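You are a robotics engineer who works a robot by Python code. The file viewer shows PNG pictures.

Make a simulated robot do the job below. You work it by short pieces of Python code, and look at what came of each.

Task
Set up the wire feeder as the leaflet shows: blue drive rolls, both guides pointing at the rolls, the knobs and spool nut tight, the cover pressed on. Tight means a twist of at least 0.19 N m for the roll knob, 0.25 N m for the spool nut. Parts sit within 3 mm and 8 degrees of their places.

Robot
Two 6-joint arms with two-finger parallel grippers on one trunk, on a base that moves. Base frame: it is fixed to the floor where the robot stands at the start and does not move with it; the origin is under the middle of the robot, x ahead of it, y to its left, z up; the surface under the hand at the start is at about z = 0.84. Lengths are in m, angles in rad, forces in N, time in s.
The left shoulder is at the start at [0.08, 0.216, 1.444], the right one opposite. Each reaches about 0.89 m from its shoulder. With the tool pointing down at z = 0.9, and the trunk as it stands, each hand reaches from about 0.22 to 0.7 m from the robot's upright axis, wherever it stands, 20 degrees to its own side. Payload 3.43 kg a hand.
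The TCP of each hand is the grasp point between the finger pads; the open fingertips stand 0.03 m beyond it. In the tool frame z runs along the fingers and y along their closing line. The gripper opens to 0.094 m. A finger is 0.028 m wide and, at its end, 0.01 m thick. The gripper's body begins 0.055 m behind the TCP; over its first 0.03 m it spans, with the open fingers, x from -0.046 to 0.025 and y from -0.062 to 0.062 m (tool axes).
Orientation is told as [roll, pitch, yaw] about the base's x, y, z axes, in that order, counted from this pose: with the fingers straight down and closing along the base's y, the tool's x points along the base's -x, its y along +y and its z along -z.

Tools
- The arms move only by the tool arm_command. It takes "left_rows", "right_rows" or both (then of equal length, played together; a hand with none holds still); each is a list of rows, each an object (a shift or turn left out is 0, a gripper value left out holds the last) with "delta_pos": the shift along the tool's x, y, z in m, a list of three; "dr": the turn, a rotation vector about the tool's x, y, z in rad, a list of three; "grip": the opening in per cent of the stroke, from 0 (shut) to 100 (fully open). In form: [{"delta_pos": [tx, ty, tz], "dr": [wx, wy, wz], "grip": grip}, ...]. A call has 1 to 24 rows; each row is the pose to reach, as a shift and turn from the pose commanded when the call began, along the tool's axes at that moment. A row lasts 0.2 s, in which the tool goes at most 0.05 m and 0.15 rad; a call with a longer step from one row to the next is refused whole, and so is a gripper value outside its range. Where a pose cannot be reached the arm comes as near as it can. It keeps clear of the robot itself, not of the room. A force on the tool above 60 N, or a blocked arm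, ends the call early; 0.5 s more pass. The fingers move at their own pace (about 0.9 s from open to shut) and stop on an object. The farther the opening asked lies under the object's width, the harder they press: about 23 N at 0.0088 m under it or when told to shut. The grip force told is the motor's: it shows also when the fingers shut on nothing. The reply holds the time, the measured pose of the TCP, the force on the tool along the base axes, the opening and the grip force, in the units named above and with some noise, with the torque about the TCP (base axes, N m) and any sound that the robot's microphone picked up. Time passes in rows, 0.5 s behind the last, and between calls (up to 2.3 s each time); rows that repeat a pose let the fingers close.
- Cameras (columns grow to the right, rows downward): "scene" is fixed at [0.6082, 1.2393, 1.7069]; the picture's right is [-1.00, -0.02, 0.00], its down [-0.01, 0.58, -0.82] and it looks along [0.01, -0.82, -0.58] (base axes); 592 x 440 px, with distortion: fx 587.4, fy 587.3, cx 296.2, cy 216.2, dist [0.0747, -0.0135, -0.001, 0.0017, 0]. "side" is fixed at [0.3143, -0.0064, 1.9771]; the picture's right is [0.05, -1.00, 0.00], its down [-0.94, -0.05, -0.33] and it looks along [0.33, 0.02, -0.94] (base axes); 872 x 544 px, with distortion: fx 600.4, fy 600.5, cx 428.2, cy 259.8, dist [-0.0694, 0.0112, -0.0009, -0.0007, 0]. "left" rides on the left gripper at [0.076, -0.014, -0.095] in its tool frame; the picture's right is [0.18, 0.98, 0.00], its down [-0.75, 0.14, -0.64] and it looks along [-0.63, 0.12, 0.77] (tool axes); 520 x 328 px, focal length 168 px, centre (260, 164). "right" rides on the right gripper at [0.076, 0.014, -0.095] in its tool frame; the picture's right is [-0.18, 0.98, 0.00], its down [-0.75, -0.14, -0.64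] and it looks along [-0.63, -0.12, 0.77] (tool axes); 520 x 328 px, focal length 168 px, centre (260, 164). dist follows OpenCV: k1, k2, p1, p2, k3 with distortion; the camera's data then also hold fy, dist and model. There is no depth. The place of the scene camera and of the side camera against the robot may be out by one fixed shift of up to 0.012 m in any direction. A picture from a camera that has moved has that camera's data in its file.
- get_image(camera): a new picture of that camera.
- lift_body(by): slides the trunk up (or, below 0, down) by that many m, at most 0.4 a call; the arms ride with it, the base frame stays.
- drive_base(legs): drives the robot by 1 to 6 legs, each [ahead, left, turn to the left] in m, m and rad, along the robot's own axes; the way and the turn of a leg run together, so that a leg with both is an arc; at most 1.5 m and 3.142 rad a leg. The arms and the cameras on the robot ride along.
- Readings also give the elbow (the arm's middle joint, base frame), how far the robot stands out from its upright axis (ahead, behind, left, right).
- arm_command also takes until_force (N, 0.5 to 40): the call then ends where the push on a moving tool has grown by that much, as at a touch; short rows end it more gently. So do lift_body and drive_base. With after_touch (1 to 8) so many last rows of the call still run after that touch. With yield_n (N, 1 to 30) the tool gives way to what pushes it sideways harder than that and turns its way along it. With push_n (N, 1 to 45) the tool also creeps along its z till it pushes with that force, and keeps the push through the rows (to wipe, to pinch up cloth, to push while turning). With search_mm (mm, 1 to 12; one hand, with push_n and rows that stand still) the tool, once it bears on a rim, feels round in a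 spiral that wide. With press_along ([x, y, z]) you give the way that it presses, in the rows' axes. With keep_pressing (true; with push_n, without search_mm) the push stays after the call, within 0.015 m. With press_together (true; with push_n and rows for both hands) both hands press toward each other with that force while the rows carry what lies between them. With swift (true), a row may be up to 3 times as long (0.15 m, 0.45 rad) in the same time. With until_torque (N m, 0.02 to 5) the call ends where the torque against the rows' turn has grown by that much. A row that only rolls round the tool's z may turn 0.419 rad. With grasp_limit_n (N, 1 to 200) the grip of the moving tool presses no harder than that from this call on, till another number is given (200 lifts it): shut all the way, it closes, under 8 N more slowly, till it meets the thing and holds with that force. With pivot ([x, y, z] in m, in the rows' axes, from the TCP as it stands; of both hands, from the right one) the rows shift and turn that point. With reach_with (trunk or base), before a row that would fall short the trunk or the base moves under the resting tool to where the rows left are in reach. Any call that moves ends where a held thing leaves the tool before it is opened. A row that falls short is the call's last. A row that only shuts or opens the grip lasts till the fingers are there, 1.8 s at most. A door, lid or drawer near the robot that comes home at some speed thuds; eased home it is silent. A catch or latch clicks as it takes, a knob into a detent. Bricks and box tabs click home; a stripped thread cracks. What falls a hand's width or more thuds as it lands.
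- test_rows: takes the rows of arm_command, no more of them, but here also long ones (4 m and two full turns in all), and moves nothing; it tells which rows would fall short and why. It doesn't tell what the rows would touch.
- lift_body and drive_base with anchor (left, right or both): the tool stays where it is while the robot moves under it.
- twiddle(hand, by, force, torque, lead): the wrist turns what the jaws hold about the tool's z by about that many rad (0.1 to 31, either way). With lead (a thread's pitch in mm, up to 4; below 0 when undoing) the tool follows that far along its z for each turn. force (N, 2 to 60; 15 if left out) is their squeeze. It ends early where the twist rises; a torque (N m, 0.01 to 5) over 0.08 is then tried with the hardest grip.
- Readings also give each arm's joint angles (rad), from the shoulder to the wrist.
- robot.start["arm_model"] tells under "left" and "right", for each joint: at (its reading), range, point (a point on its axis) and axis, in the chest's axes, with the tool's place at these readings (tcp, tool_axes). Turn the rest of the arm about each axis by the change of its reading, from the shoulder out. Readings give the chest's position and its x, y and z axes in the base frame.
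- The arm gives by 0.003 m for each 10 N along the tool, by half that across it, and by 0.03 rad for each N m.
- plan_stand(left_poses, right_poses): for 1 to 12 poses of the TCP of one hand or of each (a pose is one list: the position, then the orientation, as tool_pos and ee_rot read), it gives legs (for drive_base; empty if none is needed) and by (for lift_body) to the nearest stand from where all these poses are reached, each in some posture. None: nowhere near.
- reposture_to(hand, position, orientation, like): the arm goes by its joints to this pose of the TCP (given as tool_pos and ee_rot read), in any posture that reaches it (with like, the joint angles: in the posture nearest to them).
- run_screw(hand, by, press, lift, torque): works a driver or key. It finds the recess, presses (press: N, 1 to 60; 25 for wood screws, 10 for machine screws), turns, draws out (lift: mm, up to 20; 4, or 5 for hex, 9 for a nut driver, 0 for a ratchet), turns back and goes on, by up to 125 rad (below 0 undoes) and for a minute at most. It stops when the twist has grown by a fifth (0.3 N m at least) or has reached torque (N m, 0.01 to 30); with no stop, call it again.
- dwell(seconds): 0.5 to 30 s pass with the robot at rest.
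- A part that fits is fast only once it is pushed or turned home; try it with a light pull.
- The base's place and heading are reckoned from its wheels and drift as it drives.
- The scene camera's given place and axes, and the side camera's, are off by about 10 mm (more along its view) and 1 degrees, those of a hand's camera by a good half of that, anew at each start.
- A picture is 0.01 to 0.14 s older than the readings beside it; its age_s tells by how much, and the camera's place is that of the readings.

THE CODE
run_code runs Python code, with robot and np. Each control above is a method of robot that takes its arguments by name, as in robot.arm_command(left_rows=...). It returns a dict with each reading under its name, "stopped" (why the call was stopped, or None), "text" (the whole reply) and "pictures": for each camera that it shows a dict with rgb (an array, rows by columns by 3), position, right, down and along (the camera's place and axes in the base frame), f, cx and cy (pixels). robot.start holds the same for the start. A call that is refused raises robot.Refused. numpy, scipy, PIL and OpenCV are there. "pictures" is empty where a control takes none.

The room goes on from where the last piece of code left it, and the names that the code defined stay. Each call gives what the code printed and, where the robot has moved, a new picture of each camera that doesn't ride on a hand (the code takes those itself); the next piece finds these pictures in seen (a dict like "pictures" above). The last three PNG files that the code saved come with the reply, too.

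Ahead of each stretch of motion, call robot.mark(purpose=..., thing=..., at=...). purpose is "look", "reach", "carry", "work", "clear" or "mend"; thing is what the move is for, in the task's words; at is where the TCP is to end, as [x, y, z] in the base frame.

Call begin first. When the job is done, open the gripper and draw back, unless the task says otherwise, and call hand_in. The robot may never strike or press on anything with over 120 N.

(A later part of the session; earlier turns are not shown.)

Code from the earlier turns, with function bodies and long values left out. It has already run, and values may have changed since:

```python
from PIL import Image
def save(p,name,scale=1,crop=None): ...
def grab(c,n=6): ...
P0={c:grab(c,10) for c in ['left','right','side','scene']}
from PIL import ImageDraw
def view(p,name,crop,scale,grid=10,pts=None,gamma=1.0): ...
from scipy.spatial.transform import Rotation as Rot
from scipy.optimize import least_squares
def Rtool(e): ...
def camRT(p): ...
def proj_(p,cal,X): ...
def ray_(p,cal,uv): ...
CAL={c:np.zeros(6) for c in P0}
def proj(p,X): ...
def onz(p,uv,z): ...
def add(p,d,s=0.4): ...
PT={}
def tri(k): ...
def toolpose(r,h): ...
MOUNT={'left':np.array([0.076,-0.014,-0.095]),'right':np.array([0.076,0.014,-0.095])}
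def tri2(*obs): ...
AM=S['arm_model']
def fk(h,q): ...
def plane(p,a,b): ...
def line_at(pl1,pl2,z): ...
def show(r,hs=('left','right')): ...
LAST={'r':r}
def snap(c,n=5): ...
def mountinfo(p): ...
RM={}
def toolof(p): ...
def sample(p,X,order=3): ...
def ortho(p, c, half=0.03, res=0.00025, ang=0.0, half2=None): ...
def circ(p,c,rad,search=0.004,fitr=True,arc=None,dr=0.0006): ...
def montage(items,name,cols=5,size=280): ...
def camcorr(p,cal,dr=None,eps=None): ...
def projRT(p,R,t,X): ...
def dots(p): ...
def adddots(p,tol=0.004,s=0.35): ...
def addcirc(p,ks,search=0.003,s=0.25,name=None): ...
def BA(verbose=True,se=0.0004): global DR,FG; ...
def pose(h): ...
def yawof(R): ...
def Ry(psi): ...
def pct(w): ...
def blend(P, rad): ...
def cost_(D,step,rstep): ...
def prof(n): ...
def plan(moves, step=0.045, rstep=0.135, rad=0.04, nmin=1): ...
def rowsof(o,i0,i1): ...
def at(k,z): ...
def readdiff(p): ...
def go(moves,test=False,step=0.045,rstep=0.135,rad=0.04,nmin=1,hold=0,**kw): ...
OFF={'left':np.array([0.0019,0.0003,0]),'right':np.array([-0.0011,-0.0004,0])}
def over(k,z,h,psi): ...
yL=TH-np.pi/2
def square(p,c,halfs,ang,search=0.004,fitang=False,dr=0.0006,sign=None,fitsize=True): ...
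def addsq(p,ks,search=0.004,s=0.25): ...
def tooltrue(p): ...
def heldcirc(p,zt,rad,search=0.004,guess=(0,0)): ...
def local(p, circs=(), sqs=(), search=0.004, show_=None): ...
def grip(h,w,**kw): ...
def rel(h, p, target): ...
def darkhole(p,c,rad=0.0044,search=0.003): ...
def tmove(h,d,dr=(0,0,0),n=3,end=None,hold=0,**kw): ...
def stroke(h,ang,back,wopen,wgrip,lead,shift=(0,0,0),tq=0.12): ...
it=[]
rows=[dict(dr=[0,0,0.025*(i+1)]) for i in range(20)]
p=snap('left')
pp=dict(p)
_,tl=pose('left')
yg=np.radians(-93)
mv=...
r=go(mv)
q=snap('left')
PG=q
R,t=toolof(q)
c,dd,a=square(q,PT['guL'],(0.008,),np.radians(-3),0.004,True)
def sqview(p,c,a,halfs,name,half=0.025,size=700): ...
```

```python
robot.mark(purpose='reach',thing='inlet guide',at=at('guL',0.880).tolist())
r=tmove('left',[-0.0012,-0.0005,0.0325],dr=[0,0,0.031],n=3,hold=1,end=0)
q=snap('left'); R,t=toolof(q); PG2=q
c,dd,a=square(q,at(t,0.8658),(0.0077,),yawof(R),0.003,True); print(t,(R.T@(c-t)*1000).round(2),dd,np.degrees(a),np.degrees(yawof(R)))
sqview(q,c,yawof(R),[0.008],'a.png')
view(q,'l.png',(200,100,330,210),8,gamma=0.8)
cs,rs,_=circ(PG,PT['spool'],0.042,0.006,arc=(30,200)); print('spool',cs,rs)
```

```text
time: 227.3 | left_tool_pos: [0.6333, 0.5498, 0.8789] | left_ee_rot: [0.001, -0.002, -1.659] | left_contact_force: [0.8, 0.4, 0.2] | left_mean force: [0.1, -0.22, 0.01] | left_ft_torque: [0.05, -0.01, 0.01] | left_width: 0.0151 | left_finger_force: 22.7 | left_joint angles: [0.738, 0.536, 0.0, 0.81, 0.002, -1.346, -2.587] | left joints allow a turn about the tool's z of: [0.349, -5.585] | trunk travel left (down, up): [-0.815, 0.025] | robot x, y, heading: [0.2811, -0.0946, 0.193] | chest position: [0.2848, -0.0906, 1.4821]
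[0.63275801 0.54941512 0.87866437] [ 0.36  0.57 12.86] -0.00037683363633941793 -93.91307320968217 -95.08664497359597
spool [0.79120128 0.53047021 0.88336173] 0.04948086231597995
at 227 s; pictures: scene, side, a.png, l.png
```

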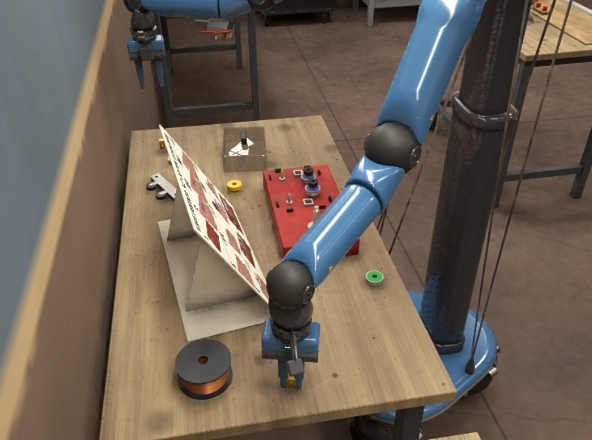

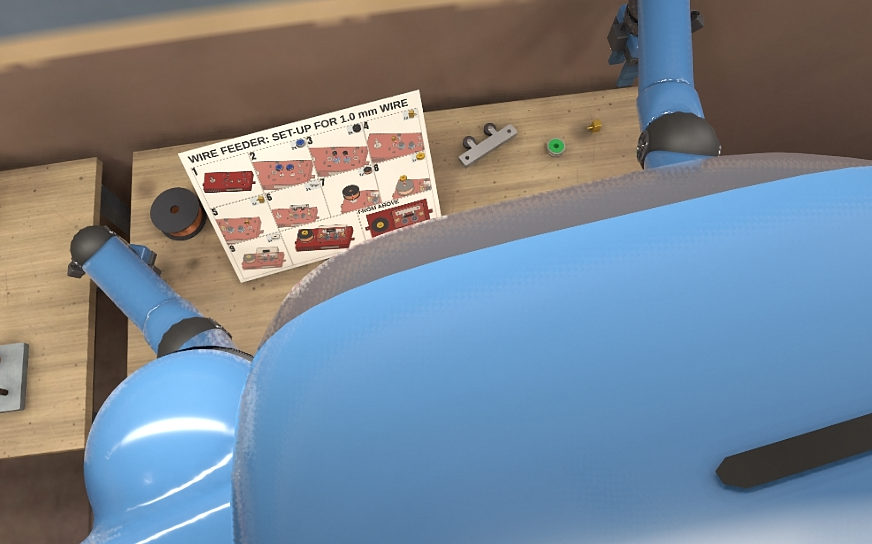

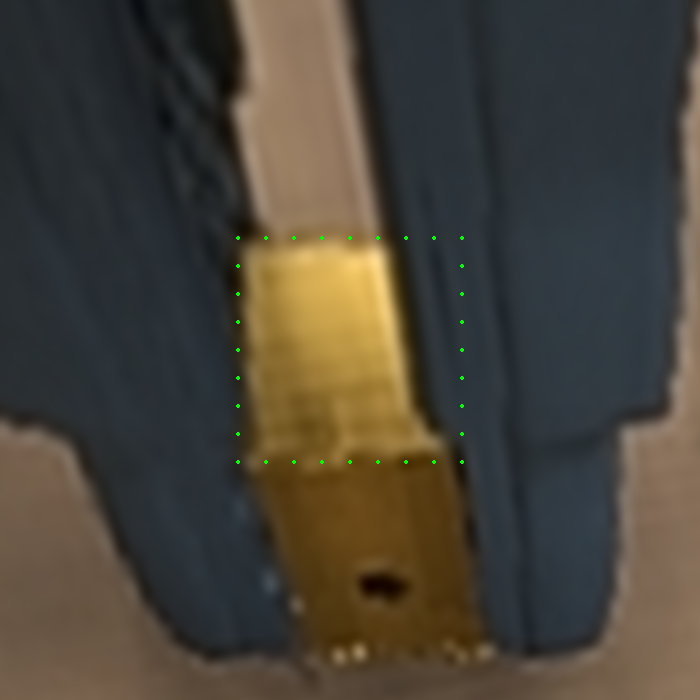

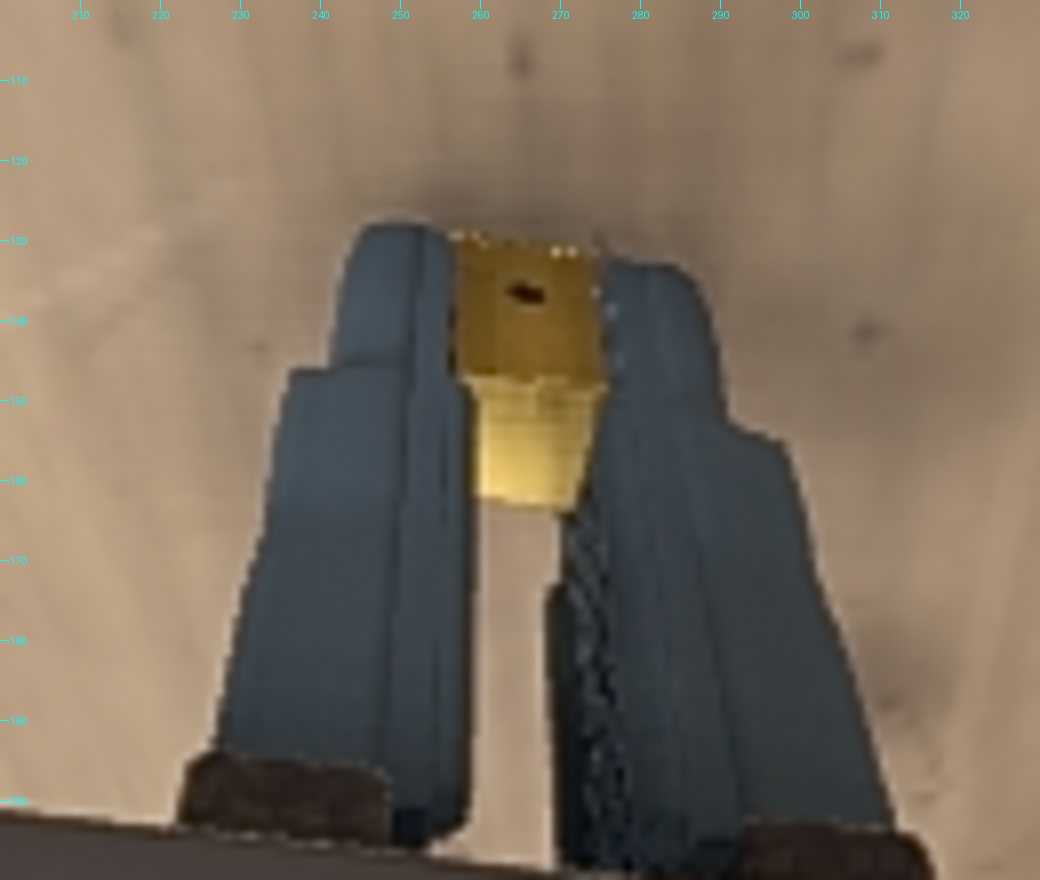

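```python
for uv in [(257,129.4),(275,131.2)]: print((R.T@(onz(q,uv,0.838)-t)*1000).round(1))
OFF['left']=np.array([0.0003,0.0004,0])
_,tl=pose('left'); E=np.array([0.0014,0.0003,0])
mv={'left':dict(wp=[(at(tl,0.99),None),(np.array([0.595,0.40,1.008]),np.radians(-88)),(np.array([0.598,0.135,1.008]),yL),(over('sL',1.005,'left',yL)-E,yL),(over('sL',0.947,'left',yL)-E,yL)],rad=0.045)}
go(mv,test=True)
robot.mark(purpose='carry',thing='inlet guide',at=at('sL',0.947).tolist())
r=go(mv)
p=snap('left')
view(p,'l.png',(100,0,420,220),4,grid=20,pts=proj(p,np.array([PT[k] for k in PT if k[0]!='t'])))
```

```text
[ 7.2 -7.1 40.6]
[ 8.4  9.1 40.6]
16 rows: every row is in reach
time: 230.9 | left_tool_pos: [0.5967, 0.0408, 0.9463] | left_ee_rot: [-0.002, 0.007, -1.38] | left_contact_force: [0.6, -0.2, 1.0] | left_ft_torque: [0.0, 0.0, 0.01] | left_width: 0.015 | left_finger_force: 23.0 | left_joint angles: [-0.525, -0.173, 0.0, 1.958, -0.003, -1.791, -1.044] | left joints allow a turn about the tool's z of: [1.92, -4.014] | trunk travel left (down, up): [-0.815, 0.025] | robot x, y, heading: [0.2811, -0.0946, 0.193] | chest position: [0.2846, -0.0903, 1.4821]
left rows 16 true [0.598  0.0407 0.9467] err mm [ 0.3 -0.3 -0.3] yaw -78.9 tilt [-0.14  0.2 ]
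at 231 s; pictures: scene, side, l.png
```

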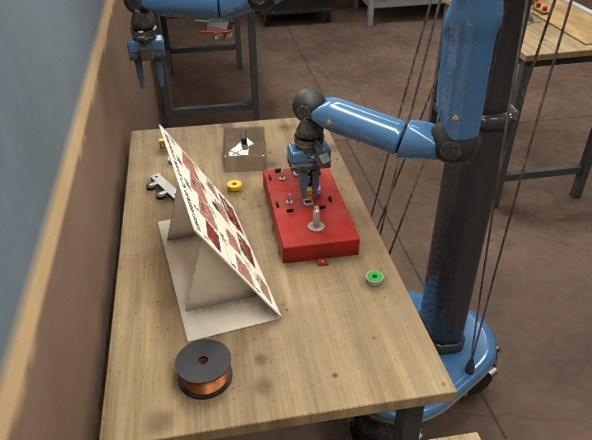

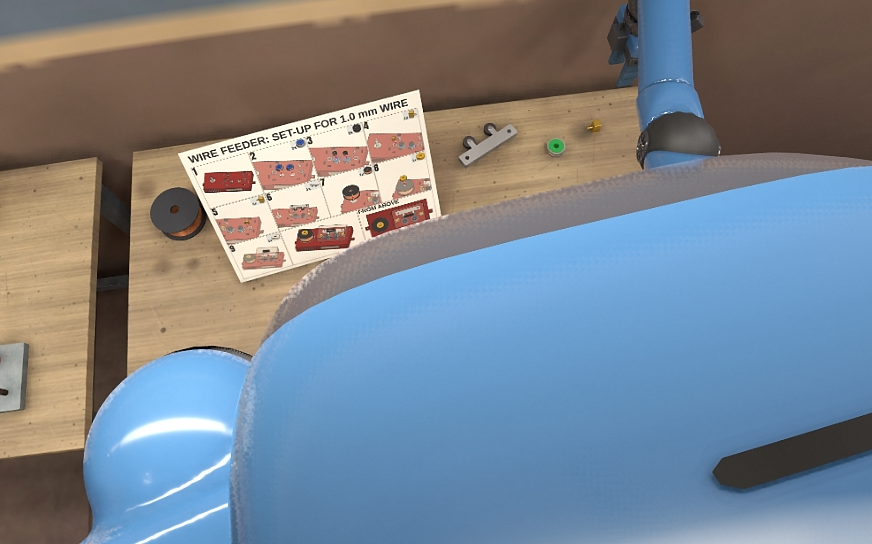

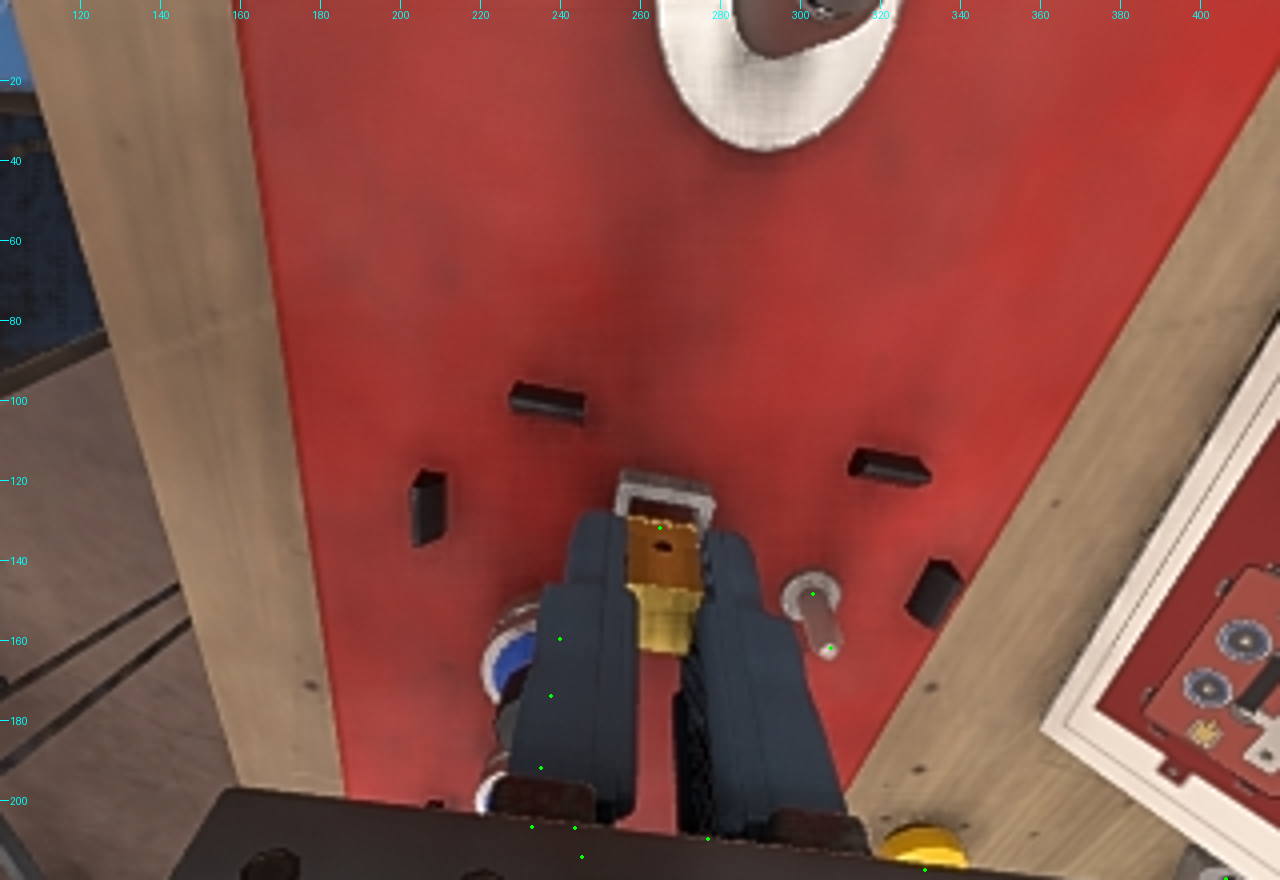

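```python
local(p,['pLF','pLT'],[],0.004)
c,rr,s=circ(p,PT['spF'],0.02,0.002,fitr=False,arc=(-160,-10)); print('spF resid',(c-PT['spF'])*1000)
R,t=tooltrue(p); foot=t+R@np.array([0.0001,0.0006,0.0407]); print('foot',foot,'sock-foot',(PT['sL']-foot)*1000,'tool frame',R.T@(PT['sL']-foot)*1000)
a=sqview(p,PT['sL'],yawof(R),[0.0119,0.0087],None,0.02,600); b=sqview(p,foot,yawof(R),[0.008],None,0.02,600)
im=Image.new('RGB',(1200,600)); im.paste(a,(0,0)); im.paste(b,(600,0)); im.save('a.png')
```

```text
eps [-0.   1.2 -0. ] res px {'pLF': [0.0, -0.0], 'pLT': [-0.0, -0.0]} read-cam [-1.3  0.1 -0.4]
spF resid [0.1317637  0.36196108 0.        ]
foot [0.59843702 0.0422995  0.90594369] sock-foot [  0.99850004  -0.55326327 -10.08773822] tool frame [-0.77336078  0.89166661 10.08327371]
at 231 s; pictures: a.png
```

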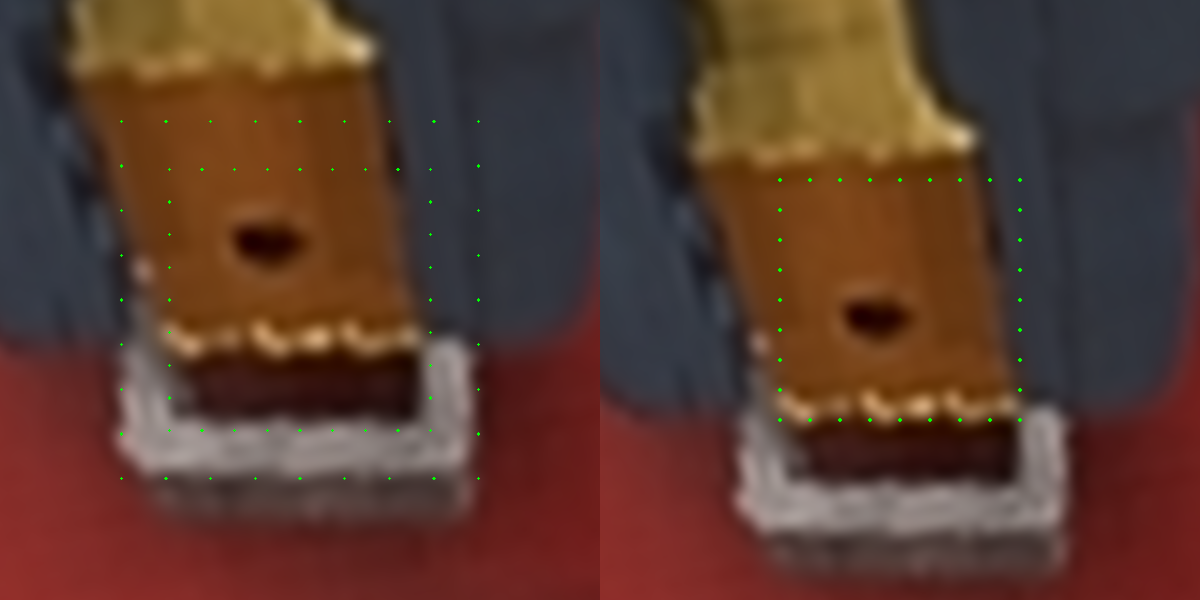

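```python
def tpath(h,pts,step,**kw):
    P=[np.zeros(3)]+[np.array(x,float) for x in pts]; rows=[]
    for a,b in zip(P[:-1],P[1:]):
        n=max(1,int(np.ceil(np.linalg.norm(b-a)/step)))
        rows+=[dict(delta_pos=(a+(b-a)*(i+1)/n).tolist()) for i in range(n)]
    r=robot.arm_command(**{h+'_rows':rows},**kw); LAST['r']=r; show(r,(h,)); return r
robot.mark(purpose='carry',thing='inlet guide',at=at('sL',0.929).tolist())
r=tpath('left',[(-0.00115,0.00095,0.003),(-0.00115,0.00095,0.022)],0.004,until_force=7)
p=snap('left'); local(p,['pLF','pLT'],[],0.004)
R,t=tooltrue(p); foot=t+R@np.array([0.0001,0.0006,0.0407]); print('foot',foot,'tool frame',R.T@(PT['sL']-foot)*1000)
view(p,'l.png',(200,100,330,210),8,gamma=0.8)
```

```text
time: 232.8 | left_tool_pos: [0.5995, 0.04, 0.9281] | left_ee_rot: [-0.003, 0.001, -1.379] | left_contact_force: [-1.8, -2.4, 1.2] | left_ft_torque: [-0.1, 0.0, -0.03] | left_width: 0.015 | left_finger_force: 23.4 | left_joint angles: [-0.52, -0.173, 0.0, 1.901, 0.0, -1.731, -1.049] | left joints allow a turn about the tool's z of: [1.92, -4.014] | trunk travel left (down, up): [-0.815, 0.025] | robot x, y, heading: [0.2812, -0.0946, 0.193] | chest position: [0.2842, -0.0914, 1.4828] | stopped in row 6 (left hand): the force on the tool changed by as much as was asked; the commanded pose now lies on the row's line, as far along as the tool got
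eps [ 0.3  0.7 -0.2] res px {'pLF': [-0.2, 1.0], 'pLT': [0.2, -0.7]} read-cam [-0.1 -0.4 -1.1]
foot [0.60035663 0.04129286 0.88831783] tool frame [ 0.63554429 -0.84260995 -7.53414514]
at 233 s; pictures: scene, side, l.png
```

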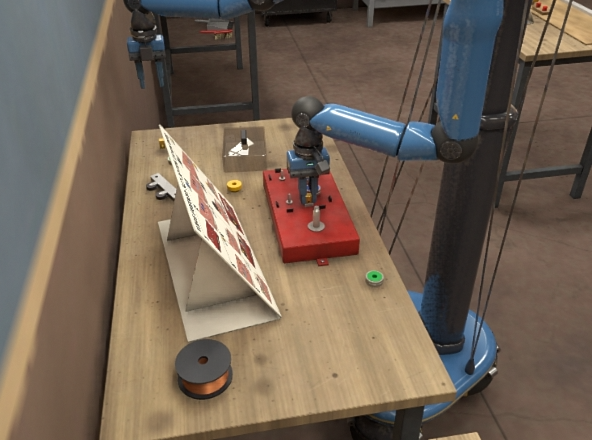

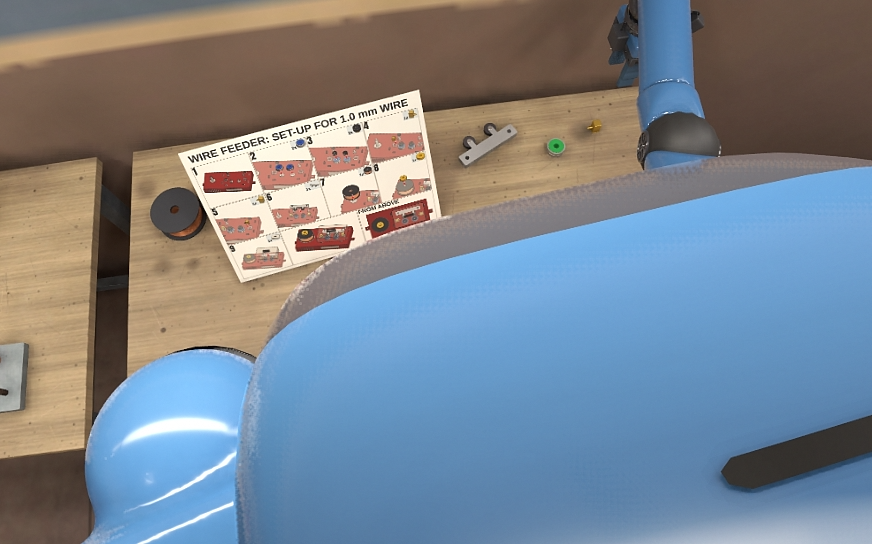

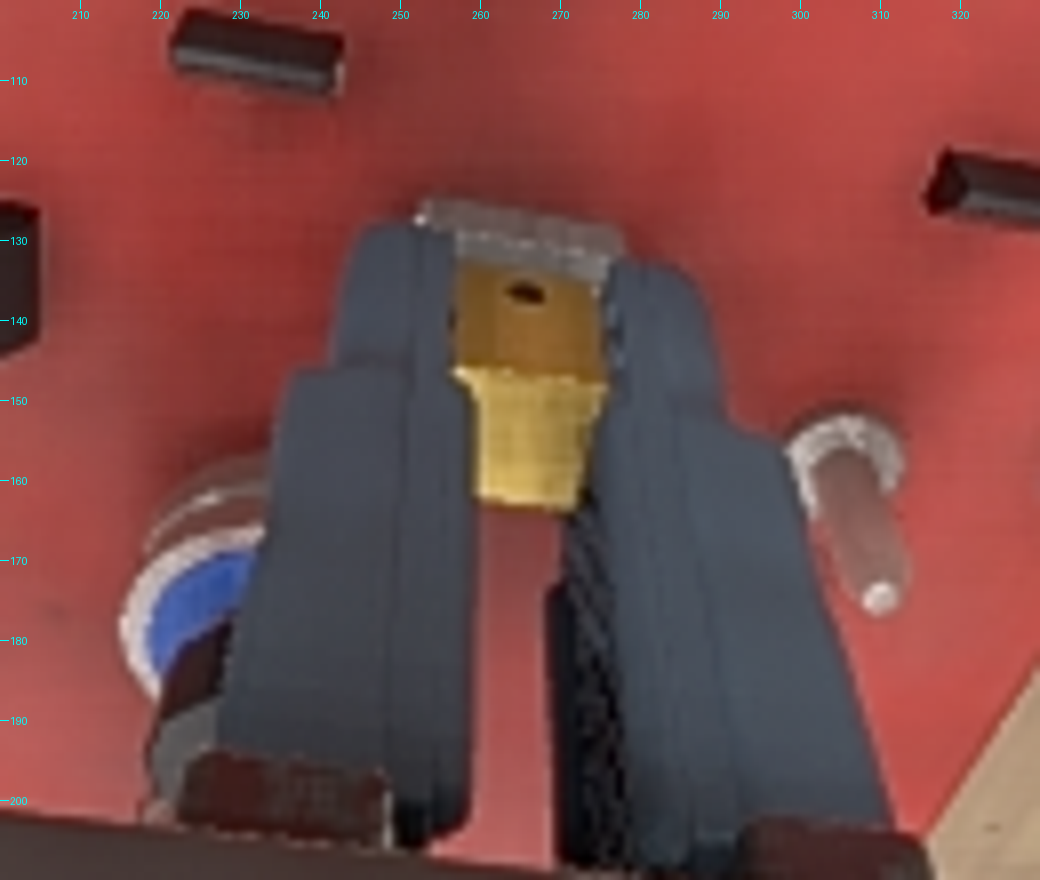

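```python
robot.mark(purpose='work',thing='inlet guide',at=at('sL',0.928).tolist())
R,_=pose('left'); sh=(R.T@np.array([-0.0003,-0.0004,0])).tolist()
r=robot.arm_command(left_rows=[dict(delta_pos=sh)]*4,push_n=15); LAST['r']=r; show(r,('left',))
p=snap('left'); local(p,['pLT'],[],0.004); R,t=tooltrue(p); print(t)
view(p,'l.png',(200,100,330,210),8,gamma=0.8)
it=[]
for pp_ in (P0['side'],P0['scene'],PG):
    c,rr,s=circ(pp_,PT['spool'],0.044,0.003,arc=None if pp_ is not PG else (60,230)); print(c,rr); it.append((pp_,c,0.06,[rr,0.008],'s'))
montage(it,'a.png',3,480)
```

```text
time: 233.7 | left_tool_pos: [0.5995, 0.04, 0.928] | left_ee_rot: [-0.001, 0.002, -1.378] | left_contact_force: [-1.5, -2.0, 14.4] | left_mean force: [-1.66, -1.27, 13.43] | left_ft_torque: [-0.11, 0.06, -0.03] | left_width: 0.015 | left_finger_force: 23.2 | left_joint angles: [-0.52, -0.171, 0.0, 1.897, -0.002, -1.73, -1.049] | left joints allow a turn about the tool's z of: [1.92, -4.014] | trunk travel left (down, up): [-0.815, 0.025] | robot x, y, heading: [0.2811, -0.0946, 0.193] | chest position: [0.2826, -0.0915, 1.4843]
eps [1.7 1.2 0. ] res px {'pLT': [0.0, -0.0]} read-cam [ 1.3 -0.3 -0.4]
[0.59989703 0.04146069 0.92845013]
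[0.79157667 0.53052608 0.88336173] 0.049769778710935055
[0.79167101 0.53105539 0.88336173] 0.049679181876275395
[0.79087108 0.53686707 0.88336173] 0.04352014685057625
at 234 s; pictures: scene, side, l.png, a.png
```

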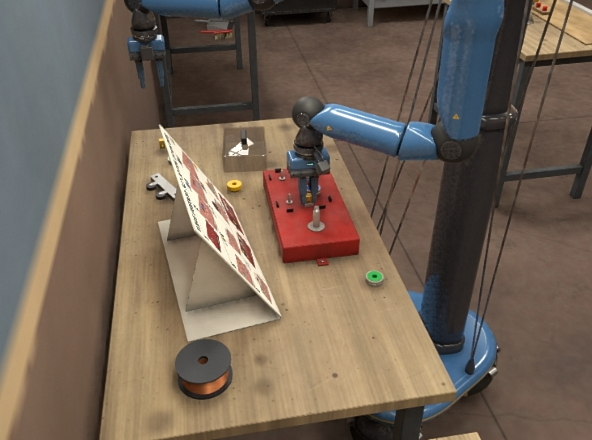

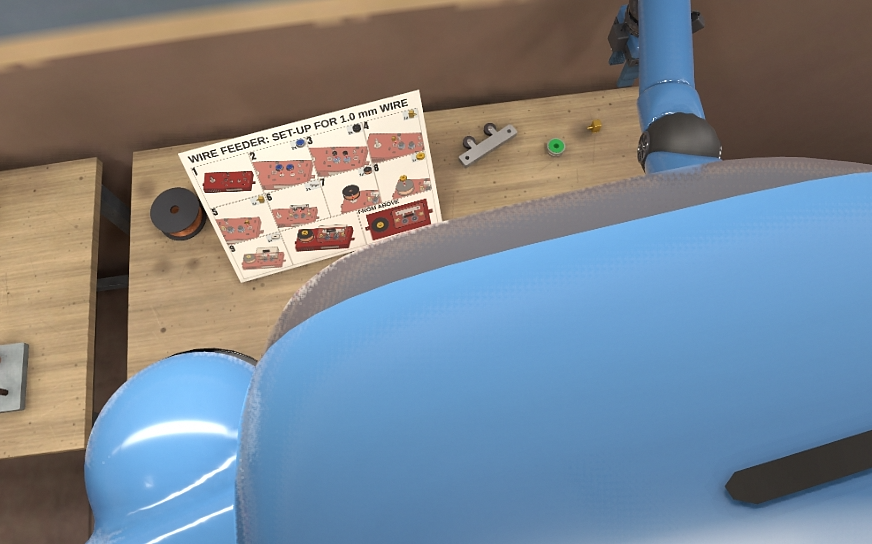

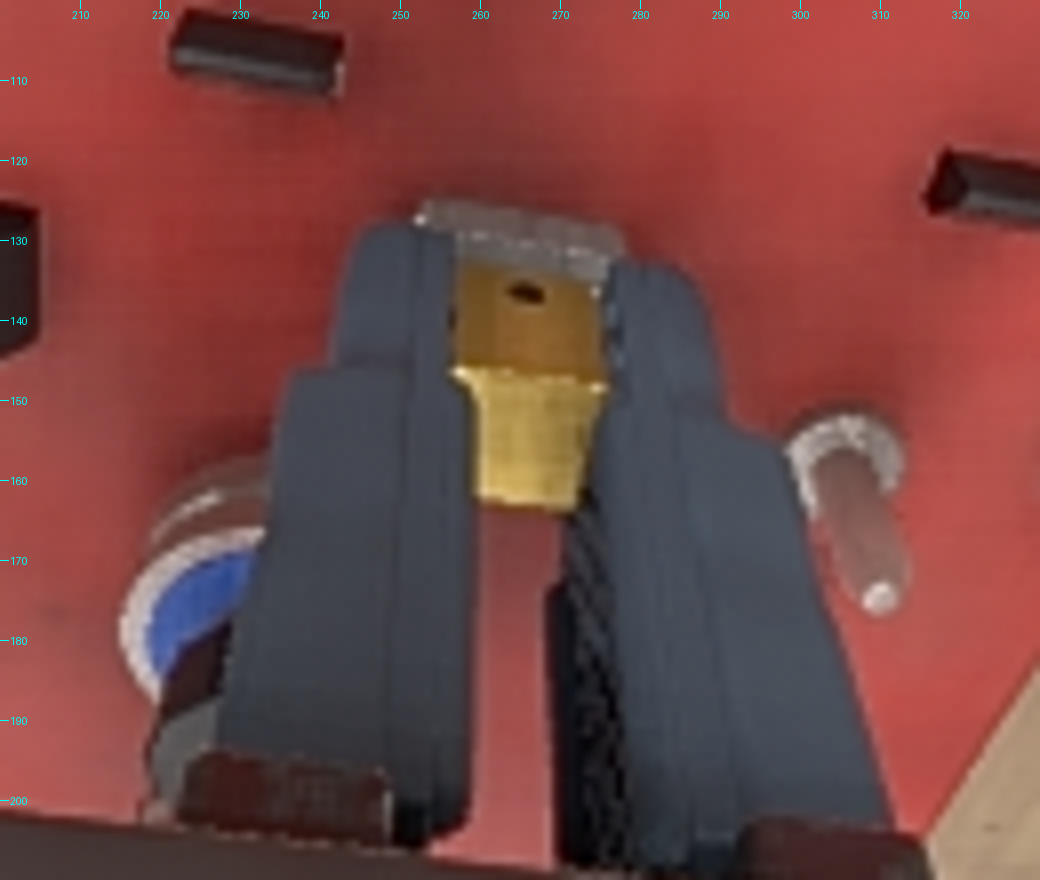

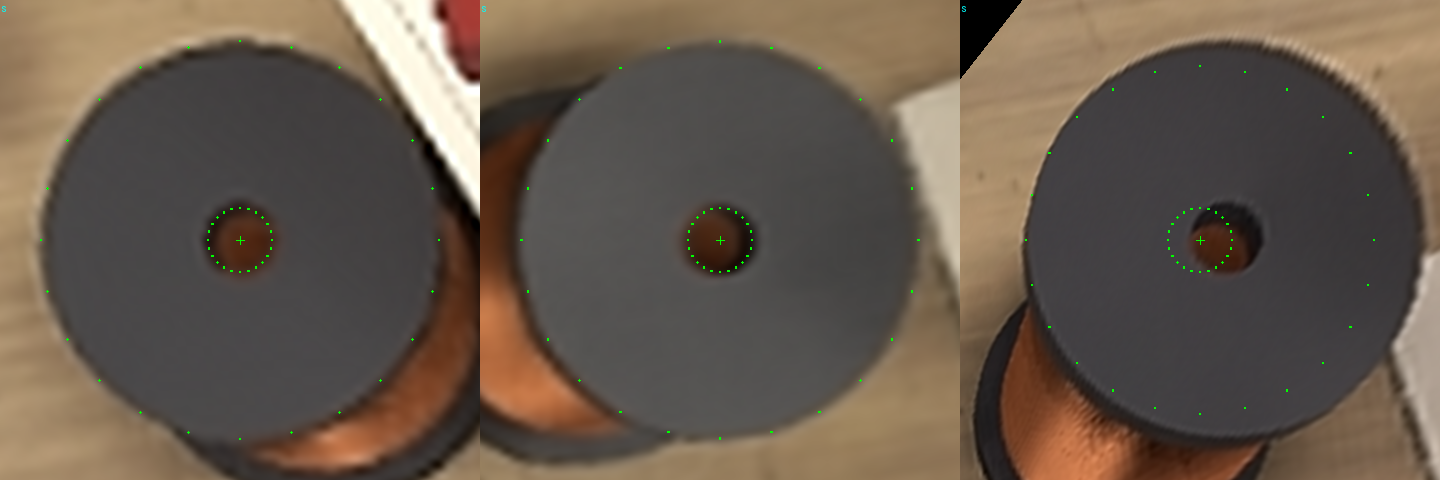

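```python
PT['spool']=np.array([0.7915,0.5305,0.8834])
it=[]
for pp_ in (PG,P0['scene'],P0['side']):
    it.append((pp_,at('spool',0.8409),0.065,[0.05,0.042,0.044],'z=841'))
for pp_ in (PG,P0['scene'],PG2):
    it.append((pp_,at('spool',0.8834),0.065,[0.05,0.009],'z=883'))
montage(it,'a.png',3,500)
sc_now=snap('scene',8)
R,t=tooltrue(p)
def tp(x,y,z): return t+R@np.array([x,y,z])
view(sc_now,'b.png',(270,110,350,215),10)
R_,t_=tooltrue(P0['left']); 
Q=camcorr(P0['left'],CAL['left']); Rn=Q[0]@Rot.from_rotvec(CAL['left'][3:]).as_matrix().T@RM['left'].T; tn=Q[1]-Rn@(MOUNT['left']+RM['left']@CAL['left'][:3])
pts=[tn+Rn@np.array([x,y,z]) for x,y,z in [(-.014,.057,.03),(.014,.057,.03),(-.025,.062,-.055),(.025,.062,-.055),(-.046,.03,-.055),(-.046,.03,-.085),(-.046,0,-.055),(-.046,0,-.085)]]
view(P0['scene'],'c.png',(305,150,400,260),9,pts=proj(P0['scene'],np.array(pts)))
```

```text
at 234 s; pictures: a.png, b.png, c.png
```

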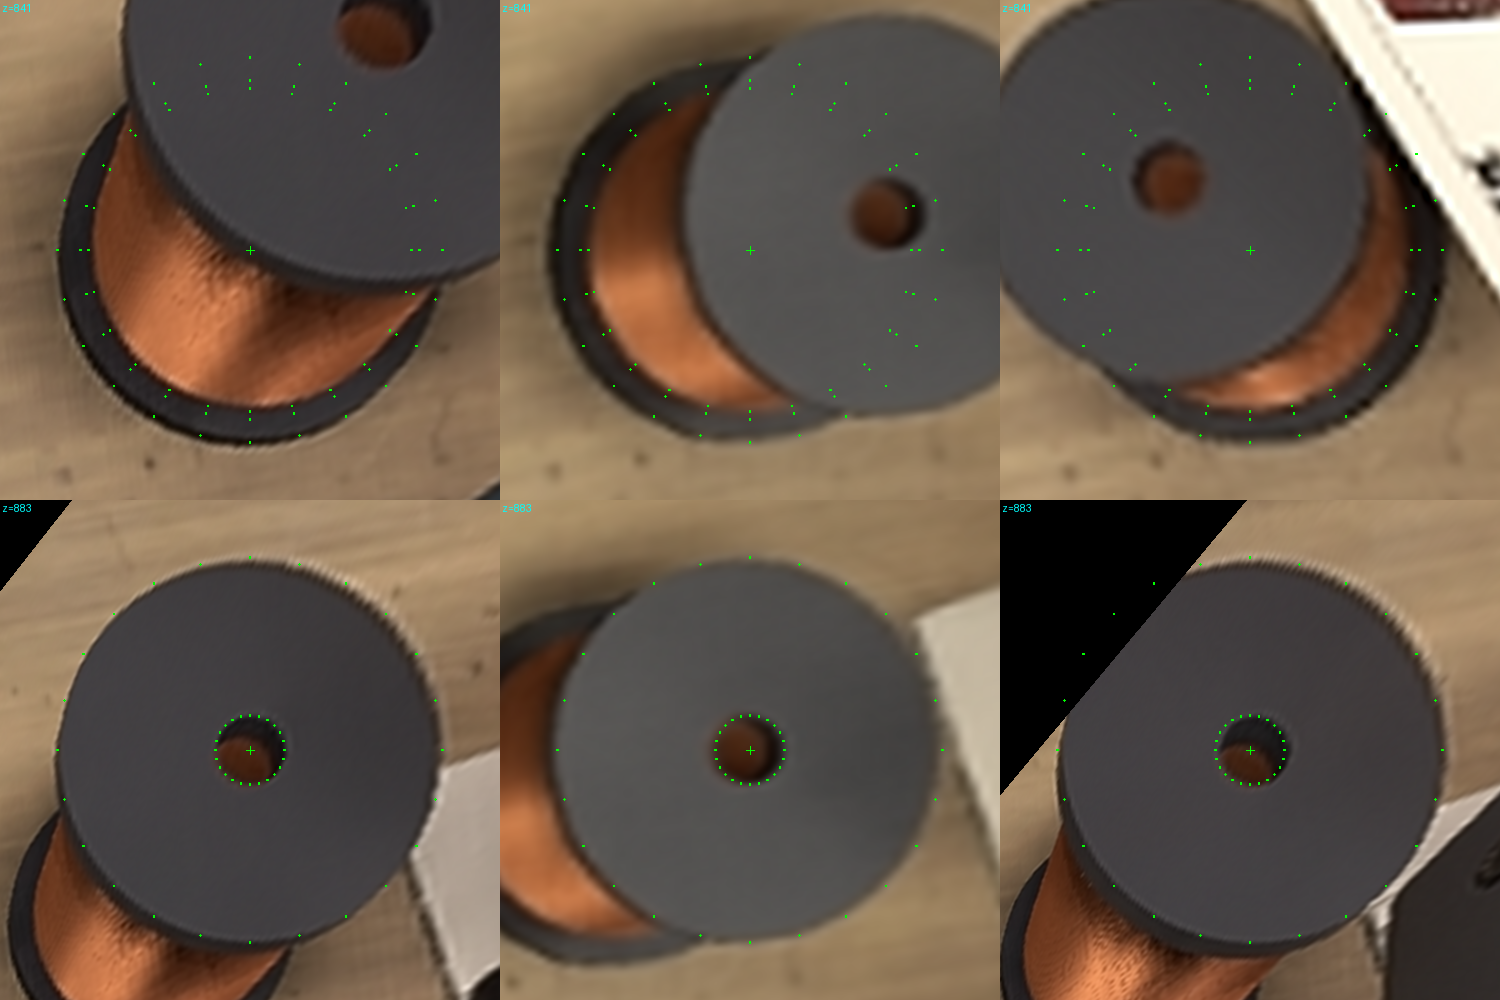

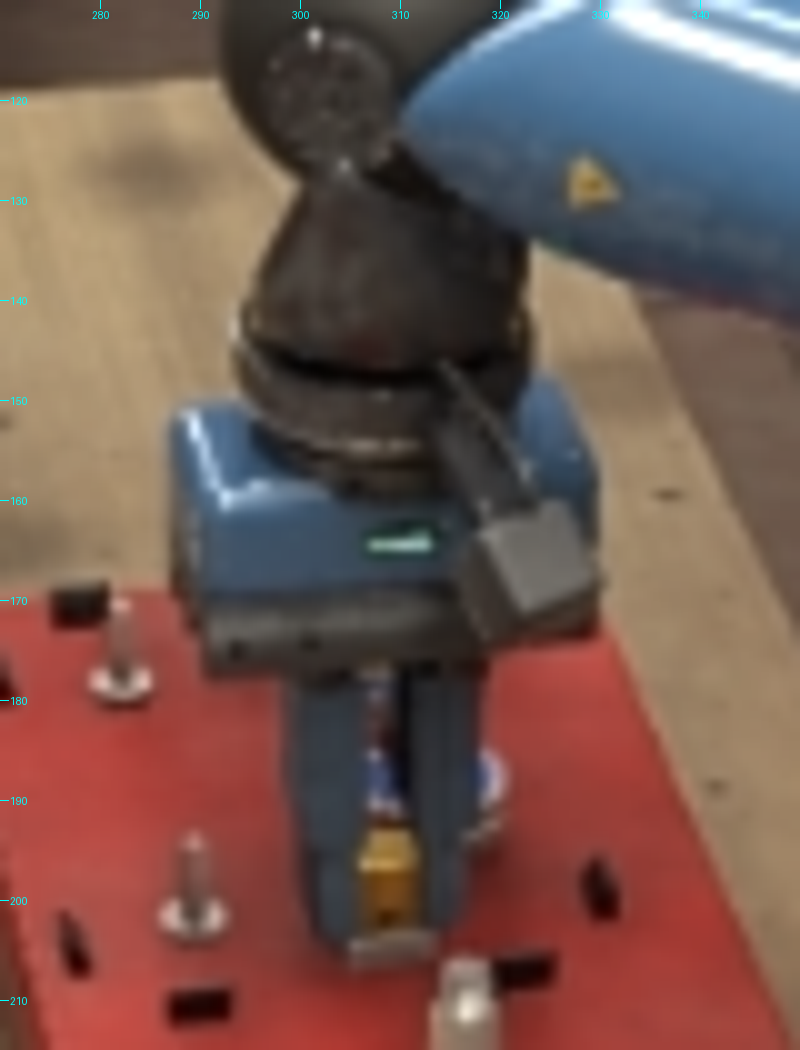

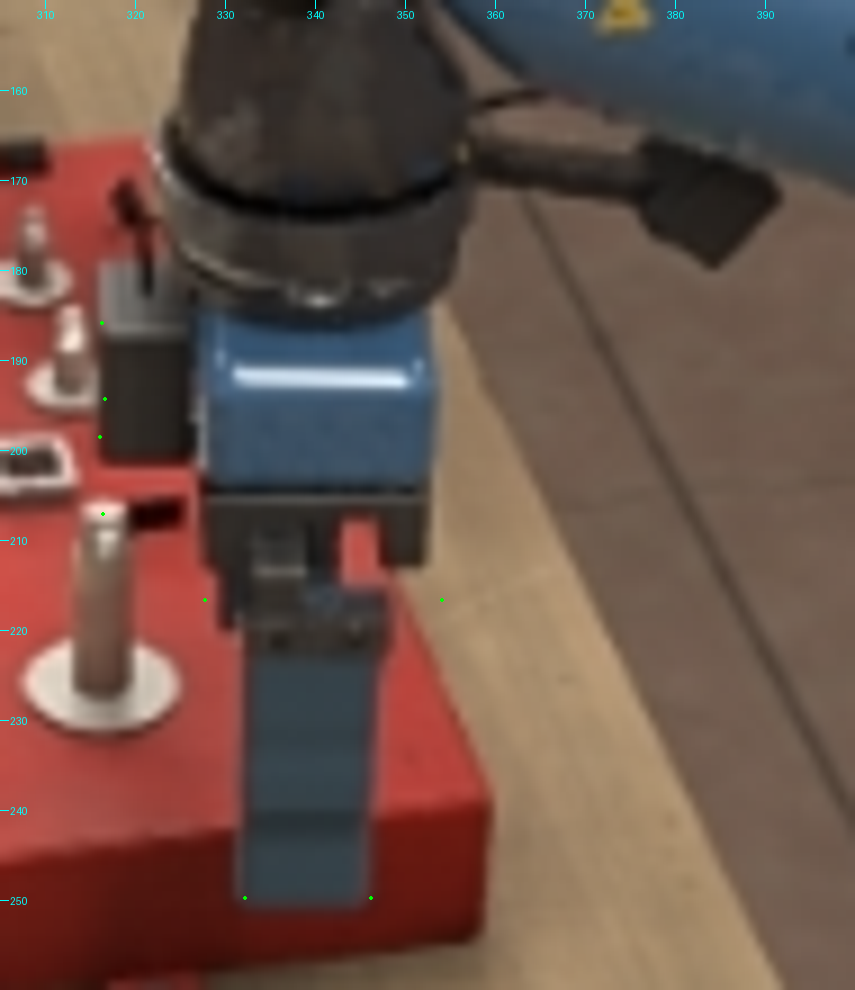

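```python
from scipy.spatial.transform import Slerp
def Rp(h,th):
    h=np.radians(h);th=np.radians(th)
    z=np.array([np.cos(th)*np.cos(h),np.cos(th)*np.sin(h),-np.sin(th)]);x=np.array([np.sin(th)*np.cos(h),np.sin(th)*np.sin(h),np.cos(th)])
    return np.array([x,np.cross(z,x),z]).T
def chest(H=None):
    r=LAST['r']; c=np.array(r['chest position'],float)
    if H is not None: c[2]=H
    return np.array(r['chest axes']).T,c
def ik(h,R,t,q0,H=None):
    Rc,c=chest(H); Rl=Rc.T@R; tl=Rc.T@(t-c); ii=[0,1,3,4,5,6]
    def f(x):
        q=np.zeros(7); q[ii]=x; a,b,_=fk(h,q)
        return np.r_[(b-tl)*10,Rot.from_matrix(a@Rl.T).as_rotvec(),(x-np.array(q0)[ii])*1e-3]
    s=least_squares(f,np.array(q0)[ii]); q=np.zeros(7); q[ii]=s.x
    pts=[c+Rc@x for x in fk(h,q)[2]]
    rg=np.array(AM[h]['range']); m=np.minimum(q-rg[:,0],rg[:,1]-q); m[2]=9
    return q,np.linalg.norm(s.fun[:6]),m.min(),pts
def sim(h,q0,poses,n=6):
    q=np.array(q0)
    for (Ra,ta,Ha),(Rb,tb,Hb) in zip(poses[:-1],poses[1:]):
        sl=Slerp([0,1],Rot.from_matrix([Ra,Rb]))
        for f in np.linspace(0,1,n+1)[1:]:
            q,e,m,pts=ik(h,sl(f).as_matrix(),ta+(tb-ta)*f,q,Ha+(Hb-Ha)*f)
            if f in(0.5,1) or m<0.05 or e>0.01: print(round(f,2),q.round(2),'err',round(e,3),'marg',round(m,2),'elbow',pts[3].round(3),'wrist',pts[5].round(3))
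        print()
    return q
HG=14;TG=19
def sp_tcp(c,zb,h,th=TG):
    R=Rp(h,th); e=np.array([np.cos(np.radians(h)),np.sin(np.radians(h)),0])
    return at(c,zb+0.0172)-0.0006*e-0.03*R[:,2]
g=sp_tcp(PT['spool'],0.8379,HG); eg=np.array([np.cos(np.radians(HG)),np.sin(np.radians(HG)),0]); print(g)
R,t=pose('left')
wait=g-0.09*eg+[0,0,0.26]
poses=[(R,t,1.484),(R,at(t,1.0),1.484),(Rp(70,65),np.array([0.62,0.30,1.06]),1.484),(Rp(HG,TG),wait,1.484),(Rp(HG,TG),wait-[0,0,.2],1.284),(Rp(HG,TG),wait-[0,0,.05],1.434),(Rp(HG,TG),g-0.09*eg+[0,0,0.02],1.434),(Rp(HG,TG),g,1.434),(Rp(HG,TG),g+[0,0,0.1],1.434),(Rp(0,TG),sp_tcp([0.62,0.47],0.965,0),1.434),(Rp(-55,TG),sp_tcp(PT['spT'],0.965,-55),1.434),(Rp(-55,TG),sp_tcp(PT['spT'],0.8905,-55),1.434)]
sim('left',LAST['r']['left_joint angles'],poses)
```

```text
[0.76339484 0.5234926  0.86486704]
0.5 [-0.52 -0.16  0.    2.    0.   -1.84 -1.05] err 0.0 marg 0.17 elbow [0.3   0.143 1.121] wrist [0.599 0.04  1.169]
1.0 [-0.52 -0.14  0.    2.1   0.   -1.96 -1.05] err 0.0 marg 0.05 elbow [0.307 0.14  1.12 ] wrist [0.599 0.04  1.205]

0.17 [-0.42 -0.15  0.    2.13 -0.08 -1.99 -1.26] err 0.0 marg 0.01 elbow [0.303 0.14  1.12 ] wrist [0.6   0.069 1.214]
0.33 [-0.33 -0.16  0.    2.17 -0.16 -2.   -1.49] err 0.0 marg 0.0 elbow [0.301 0.138 1.121] wrist [0.601 0.097 1.223]
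0.5 [-0.22 -0.16  0.    2.19 -0.24 -1.99 -1.71] err 0.0 marg 0.02 elbow [0.3   0.136 1.121] wrist [0.6   0.126 1.23 ]
1.0 [ 0.11 -0.13  0.    2.22 -0.35 -1.8  -2.35] err 0.0 marg 0.21 elbow [0.309 0.132 1.12 ] wrist [0.59  0.219 1.246]

0.5 [ 0.51 -0.19  0.    2.22  0.05 -1.19 -3.06] err 0.0 marg -0.06 elbow [0.296 0.115 1.121] wrist [0.525 0.309 1.229]
0.67 [ 0.67 -0.15  0.    2.14  0.33 -1.07 -3.4 ] err 0.0 marg -0.4 elbow [0.309 0.122 1.12 ] wrist [0.508 0.352 1.217]
0.83 [ 0.8  -0.08  0.    2.03  0.65 -1.03 -3.75] err 0.0 marg -0.75 elbow [0.326 0.144 1.12 ] wrist [0.496 0.401 1.205]
1.0 [ 0.9   0.03  0.    1.87  0.94 -1.06 -4.09] err 0.0 marg -1.08 elbow [0.343 0.178 1.123] wrist [0.488 0.455 1.192]

0.17 [ 0.9   0.03  0.    1.87  0.94 -1.06 -4.09] err 0.0 marg -1.08 elbow [0.343 0.178 1.09 ] wrist [0.488 0.455 1.158]
0.33 [ 0.9   0.03  0.    1.87  0.94 -1.06 -4.09] err 0.0 marg -1.08 elbow [0.343 0.178 1.057] wrist [0.488 0.455 1.125]
0.5 [ 0.9   0.03  0.    1.87  0.94 -1.06 -4.09] err 0.0 marg -1.08 elbow [0.343 0.178 1.023] wrist [0.488 0.455 1.092]
0.67 [ 0.9   0.03  0.    1.87  0.94 -1.06 -4.09] err 0.0 marg -1.08 elbow [0.343 0.178 0.99 ] wrist [0.488 0.455 1.058]
0.83 [ 0.9   0.03  0.    1.87  0.94 -1.06 -4.09] err 0.0 marg -1.08 elbow [0.343 0.178 0.957] wrist [0.488 0.455 1.025]
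1.0 [ 0.9   0.03  0.    1.87  0.94 -1.06 -4.09] err 0.0 marg -1.08 elbow [0.343 0.178 0.923] wrist [0.488 0.455 0.992]

0.17 [ 0.9   0.03  0.    1.87  0.94 -1.06 -4.09] err 0.0 marg -1.08 elbow [0.343 0.178 0.948] wrist [0.488 0.455 1.017]
0.33 [ 0.9   0.03  0.    1.87  0.94 -1.06 -4.09] err 0.0 marg -1.08 elbow [0.343 0.178 0.973] wrist [0.488 0.455 1.042]
0.5 [ 0.9   0.03  0.    1.87  0.94 -1.06 -4.09] err 0.0 marg -1.08 elbow [0.343 0.178 0.998] wrist [0.488 0.455 1.067]
0.67 [ 0.9   0.03  0.    1.87  0.94 -1.06 -4.09] err 0.0 marg -1.08 elbow [0.343 0.178 1.023] wrist [0.488 0.455 1.092]
0.83 [ 0.9   0.03  0.    1.87  0.94 -1.06 -4.09] err 0.0 marg -1.08 elbow [0.343 0.178 1.048] wrist [0.488 0.455 1.117]
1.0 [ 0.9   0.03  0.    1.87  0.94 -1.06 -4.09] err 0.0 marg -1.08 elbow [0.343 0.178 1.073] wrist [0.488 0.455 1.142]

0.17 [ 0.9   0.02  0.    1.79  0.99 -1.   -4.18] err 0.0 marg -1.18 elbow [0.34  0.174 1.073] wrist [0.488 0.455 1.11 ]
0.33 [ 0.9   0.01  0.    1.69  1.05 -0.95 -4.28] err 0.0 marg -1.28 elbow [0.339 0.172 1.072] wrist [0.488 0.455 1.078]
0.5 [ 0.9   0.01  0.    1.59  1.11 -0.91 -4.39] err 0.0 marg -1.39 elbow [0.34  0.173 1.073] wrist [0.488 0.455 1.047]
0.67 [ 0.9   0.03  0.    1.48  1.19 -0.86 -4.51] err 0.0 marg -1.51 elbow [0.342 0.176 1.073] wrist [0.488 0.455 1.015]
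0.83 [ 0.9   0.05  0.    1.35  1.28 -0.83 -4.64] err 0.0 marg -1.64 elbow [0.345 0.183 1.074] wrist [0.488 0.455 0.983]
1.0 [ 0.9   0.08  0.    1.2   1.38 -0.8  -4.79] err 0.0 marg -1.79 elbow [0.351 0.194 1.076] wrist [0.488 0.455 0.952]

0.17 [ 0.87  0.12  0.    1.15  1.4  -0.77 -4.81] err 0.0 marg -1.81 elbow [0.359 0.204 1.079] wrist [0.503 0.458 0.948]
0.33 [ 0.84  0.15  0.    1.09  1.43 -0.74 -4.84] err 0.0 marg -1.84 elbow [0.368 0.215 1.082] wrist [0.517 0.462 0.945]
0.5 [ 0.81  0.2   0.    1.02  1.47 -0.71 -4.87] err 0.0 marg -1.87 elbow [0.378 0.226 1.086] wrist [0.532 0.466 0.942]
0.67 [ 0.79  0.24  0.    0.95  1.51 -0.69 -4.92] err 0.0 marg -1.92 elbow [0.389 0.237 1.091] wrist [0.546 0.469 0.938]
0.83 [ 0.76  0.29  0.    0.86  1.56 -0.66 -4.97] err 0.0 marg -1.97 elbow [0.401 0.249 1.098] wrist [0.561 0.473 0.935]
1.0 [ 0.74  0.35  0.    0.76  1.63 -0.64 -5.05] err 0.0 marg -2.04 elbow [0.415 0.262 1.106] wrist [0.575 0.477 0.932]

0.17 [ 0.74  0.31  0.    0.88  1.52 -0.64 -4.91] err 0.0 marg -1.9 elbow [0.407 0.251 1.1  ] wrist [0.575 0.477 0.948]
0.33 [ 0.74  0.28  0.    0.99  1.42 -0.65 -4.79] err 0.0 marg -1.78 elbow [0.401 0.243 1.096] wrist [0.575 0.477 0.965]
0.5 [ 0.74  0.25  0.    1.08  1.34 -0.66 -4.68] err 0.0 marg -1.68 elbow [0.396 0.236 1.093] wrist [0.575 0.477 0.982]
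0.67 [ 0.74  0.23  0.    1.16  1.26 -0.68 -4.58] err 0.0 marg -1.58 elbow [0.392 0.231 1.09 ] wrist [0.575 0.477 0.998]
0.83 [ 0.74  0.22  0.    1.23  1.19 -0.7  -4.49] err 0.0 marg -1.49 elbow [0.389 0.227 1.089] wrist [0.575 0.477 1.015]
1.0 [ 0.74  0.21  0.    1.3   1.13 -0.72 -4.41] err 0.0 marg -1.41 elbow [0.387 0.224 1.088] wrist [0.575 0.477 1.032]

0.17 [ 0.8   0.15  0.    1.39  1.14 -0.83 -4.43] err 0.0 marg -1.43 elbow [0.37  0.211 1.082] wrist [0.545 0.475 1.036]
0.33 [ 0.86  0.1   0.    1.47  1.15 -0.93 -4.45] err 0.0 marg -1.45 elbow [0.357 0.199 1.078] wrist [0.515 0.474 1.041]
0.5 [ 0.93  0.06  0.    1.54  1.17 -1.04 -4.48] err 0.0 marg -1.48 elbow [0.345 0.187 1.075] wrist [0.485 0.473 1.045]
0.67 [ 1.    0.02  0.    1.59  1.18 -1.15 -4.51] err 0.0 marg -1.5 elbow [0.337 0.176 1.073] wrist [0.455 0.472 1.05 ]
0.83 [ 1.08 -0.01  0.    1.64  1.2  -1.27 -4.54] err 0.0 marg -1.53 elbow [0.33  0.166 1.072] wrist [0.426 0.471 1.054]
1.0 [ 1.16 -0.04  0.    1.68  1.22 -1.38 -4.56] err 0.0 marg -1.56 elbow [0.326 0.159 1.071] wrist [0.397 0.47  1.059]

0.17 [ 1.15 -0.09  0.    1.74  1.23 -1.53 -4.61] err 0.0 marg -1.61 elbow [0.321 0.138 1.07 ] wrist [0.395 0.449 1.059]
0.33 [ 1.12 -0.15  0.    1.8   1.24 -1.65 -4.66] err 0.0 marg -1.65 elbow [0.316 0.119 1.07 ] wrist [0.398 0.427 1.059]
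0.5 [ 1.07 -0.2   0.    1.85  1.25 -1.76 -4.7 ] err 0.0 marg -1.7 elbow [0.309 0.1   1.072] wrist [0.406 0.404 1.059]
0.67 [ 1.   -0.26  0.    1.9   1.24 -1.84 -4.73] err 0.0 marg -1.73 elbow [0.299 0.082 1.075] wrist [0.418 0.379 1.059]
0.83 [ 0.89 -0.31  0.    1.94  1.24 -1.88 -4.76] err 0.0 marg -1.76 elbow [0.285 0.068 1.078] wrist [0.434 0.35  1.059]
1.0 [ 0.75 -0.36  0.    1.97  1.23 -1.9  -4.78] err 0.0 marg -1.78 elbow [0.266 0.061 1.082] wrist [0.454 0.318 1.059]

0.17 [ 0.75 -0.36  0.    1.93  1.22 -1.88 -4.82] err 0.0 marg -1.82 elbow [0.266 0.062 1.082] wrist [0.454 0.318 1.046]
0.33 [ 0.75 -0.35  0.    1.89  1.21 -1.87 -4.86] err 0.0 marg -1.85 elbow [0.267 0.063 1.081] wrist [0.454 0.318 1.034]
0.5 [ 0.75 -0.35  0.    1.84  1.2  -1.86 -4.89] err 0.0 marg -1.89 elbow [0.269 0.064 1.081] wrist [0.454 0.318 1.021]
0.67 [ 0.75 -0.34  0.    1.8   1.19 -1.84 -4.93] err 0.0 marg -1.93 elbow [0.27  0.066 1.08 ] wrist [0.454 0.318 1.009]
0.83 [ 0.75 -0.33  0.    1.75  1.18 -1.83 -4.97] err 0.0 marg -1.96 elbow [0.272 0.069 1.079] wrist [0.454 0.318 0.997]
1.0 [ 0.75 -0.32  0.    1.71  1.17 -1.82 -5.  ] err 0.0 marg -2.0 elbow [0.274 0.071 1.079] wrist [0.454 0.318 0.984]
at 234 s; pictures: none, as the robot has not moved
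```

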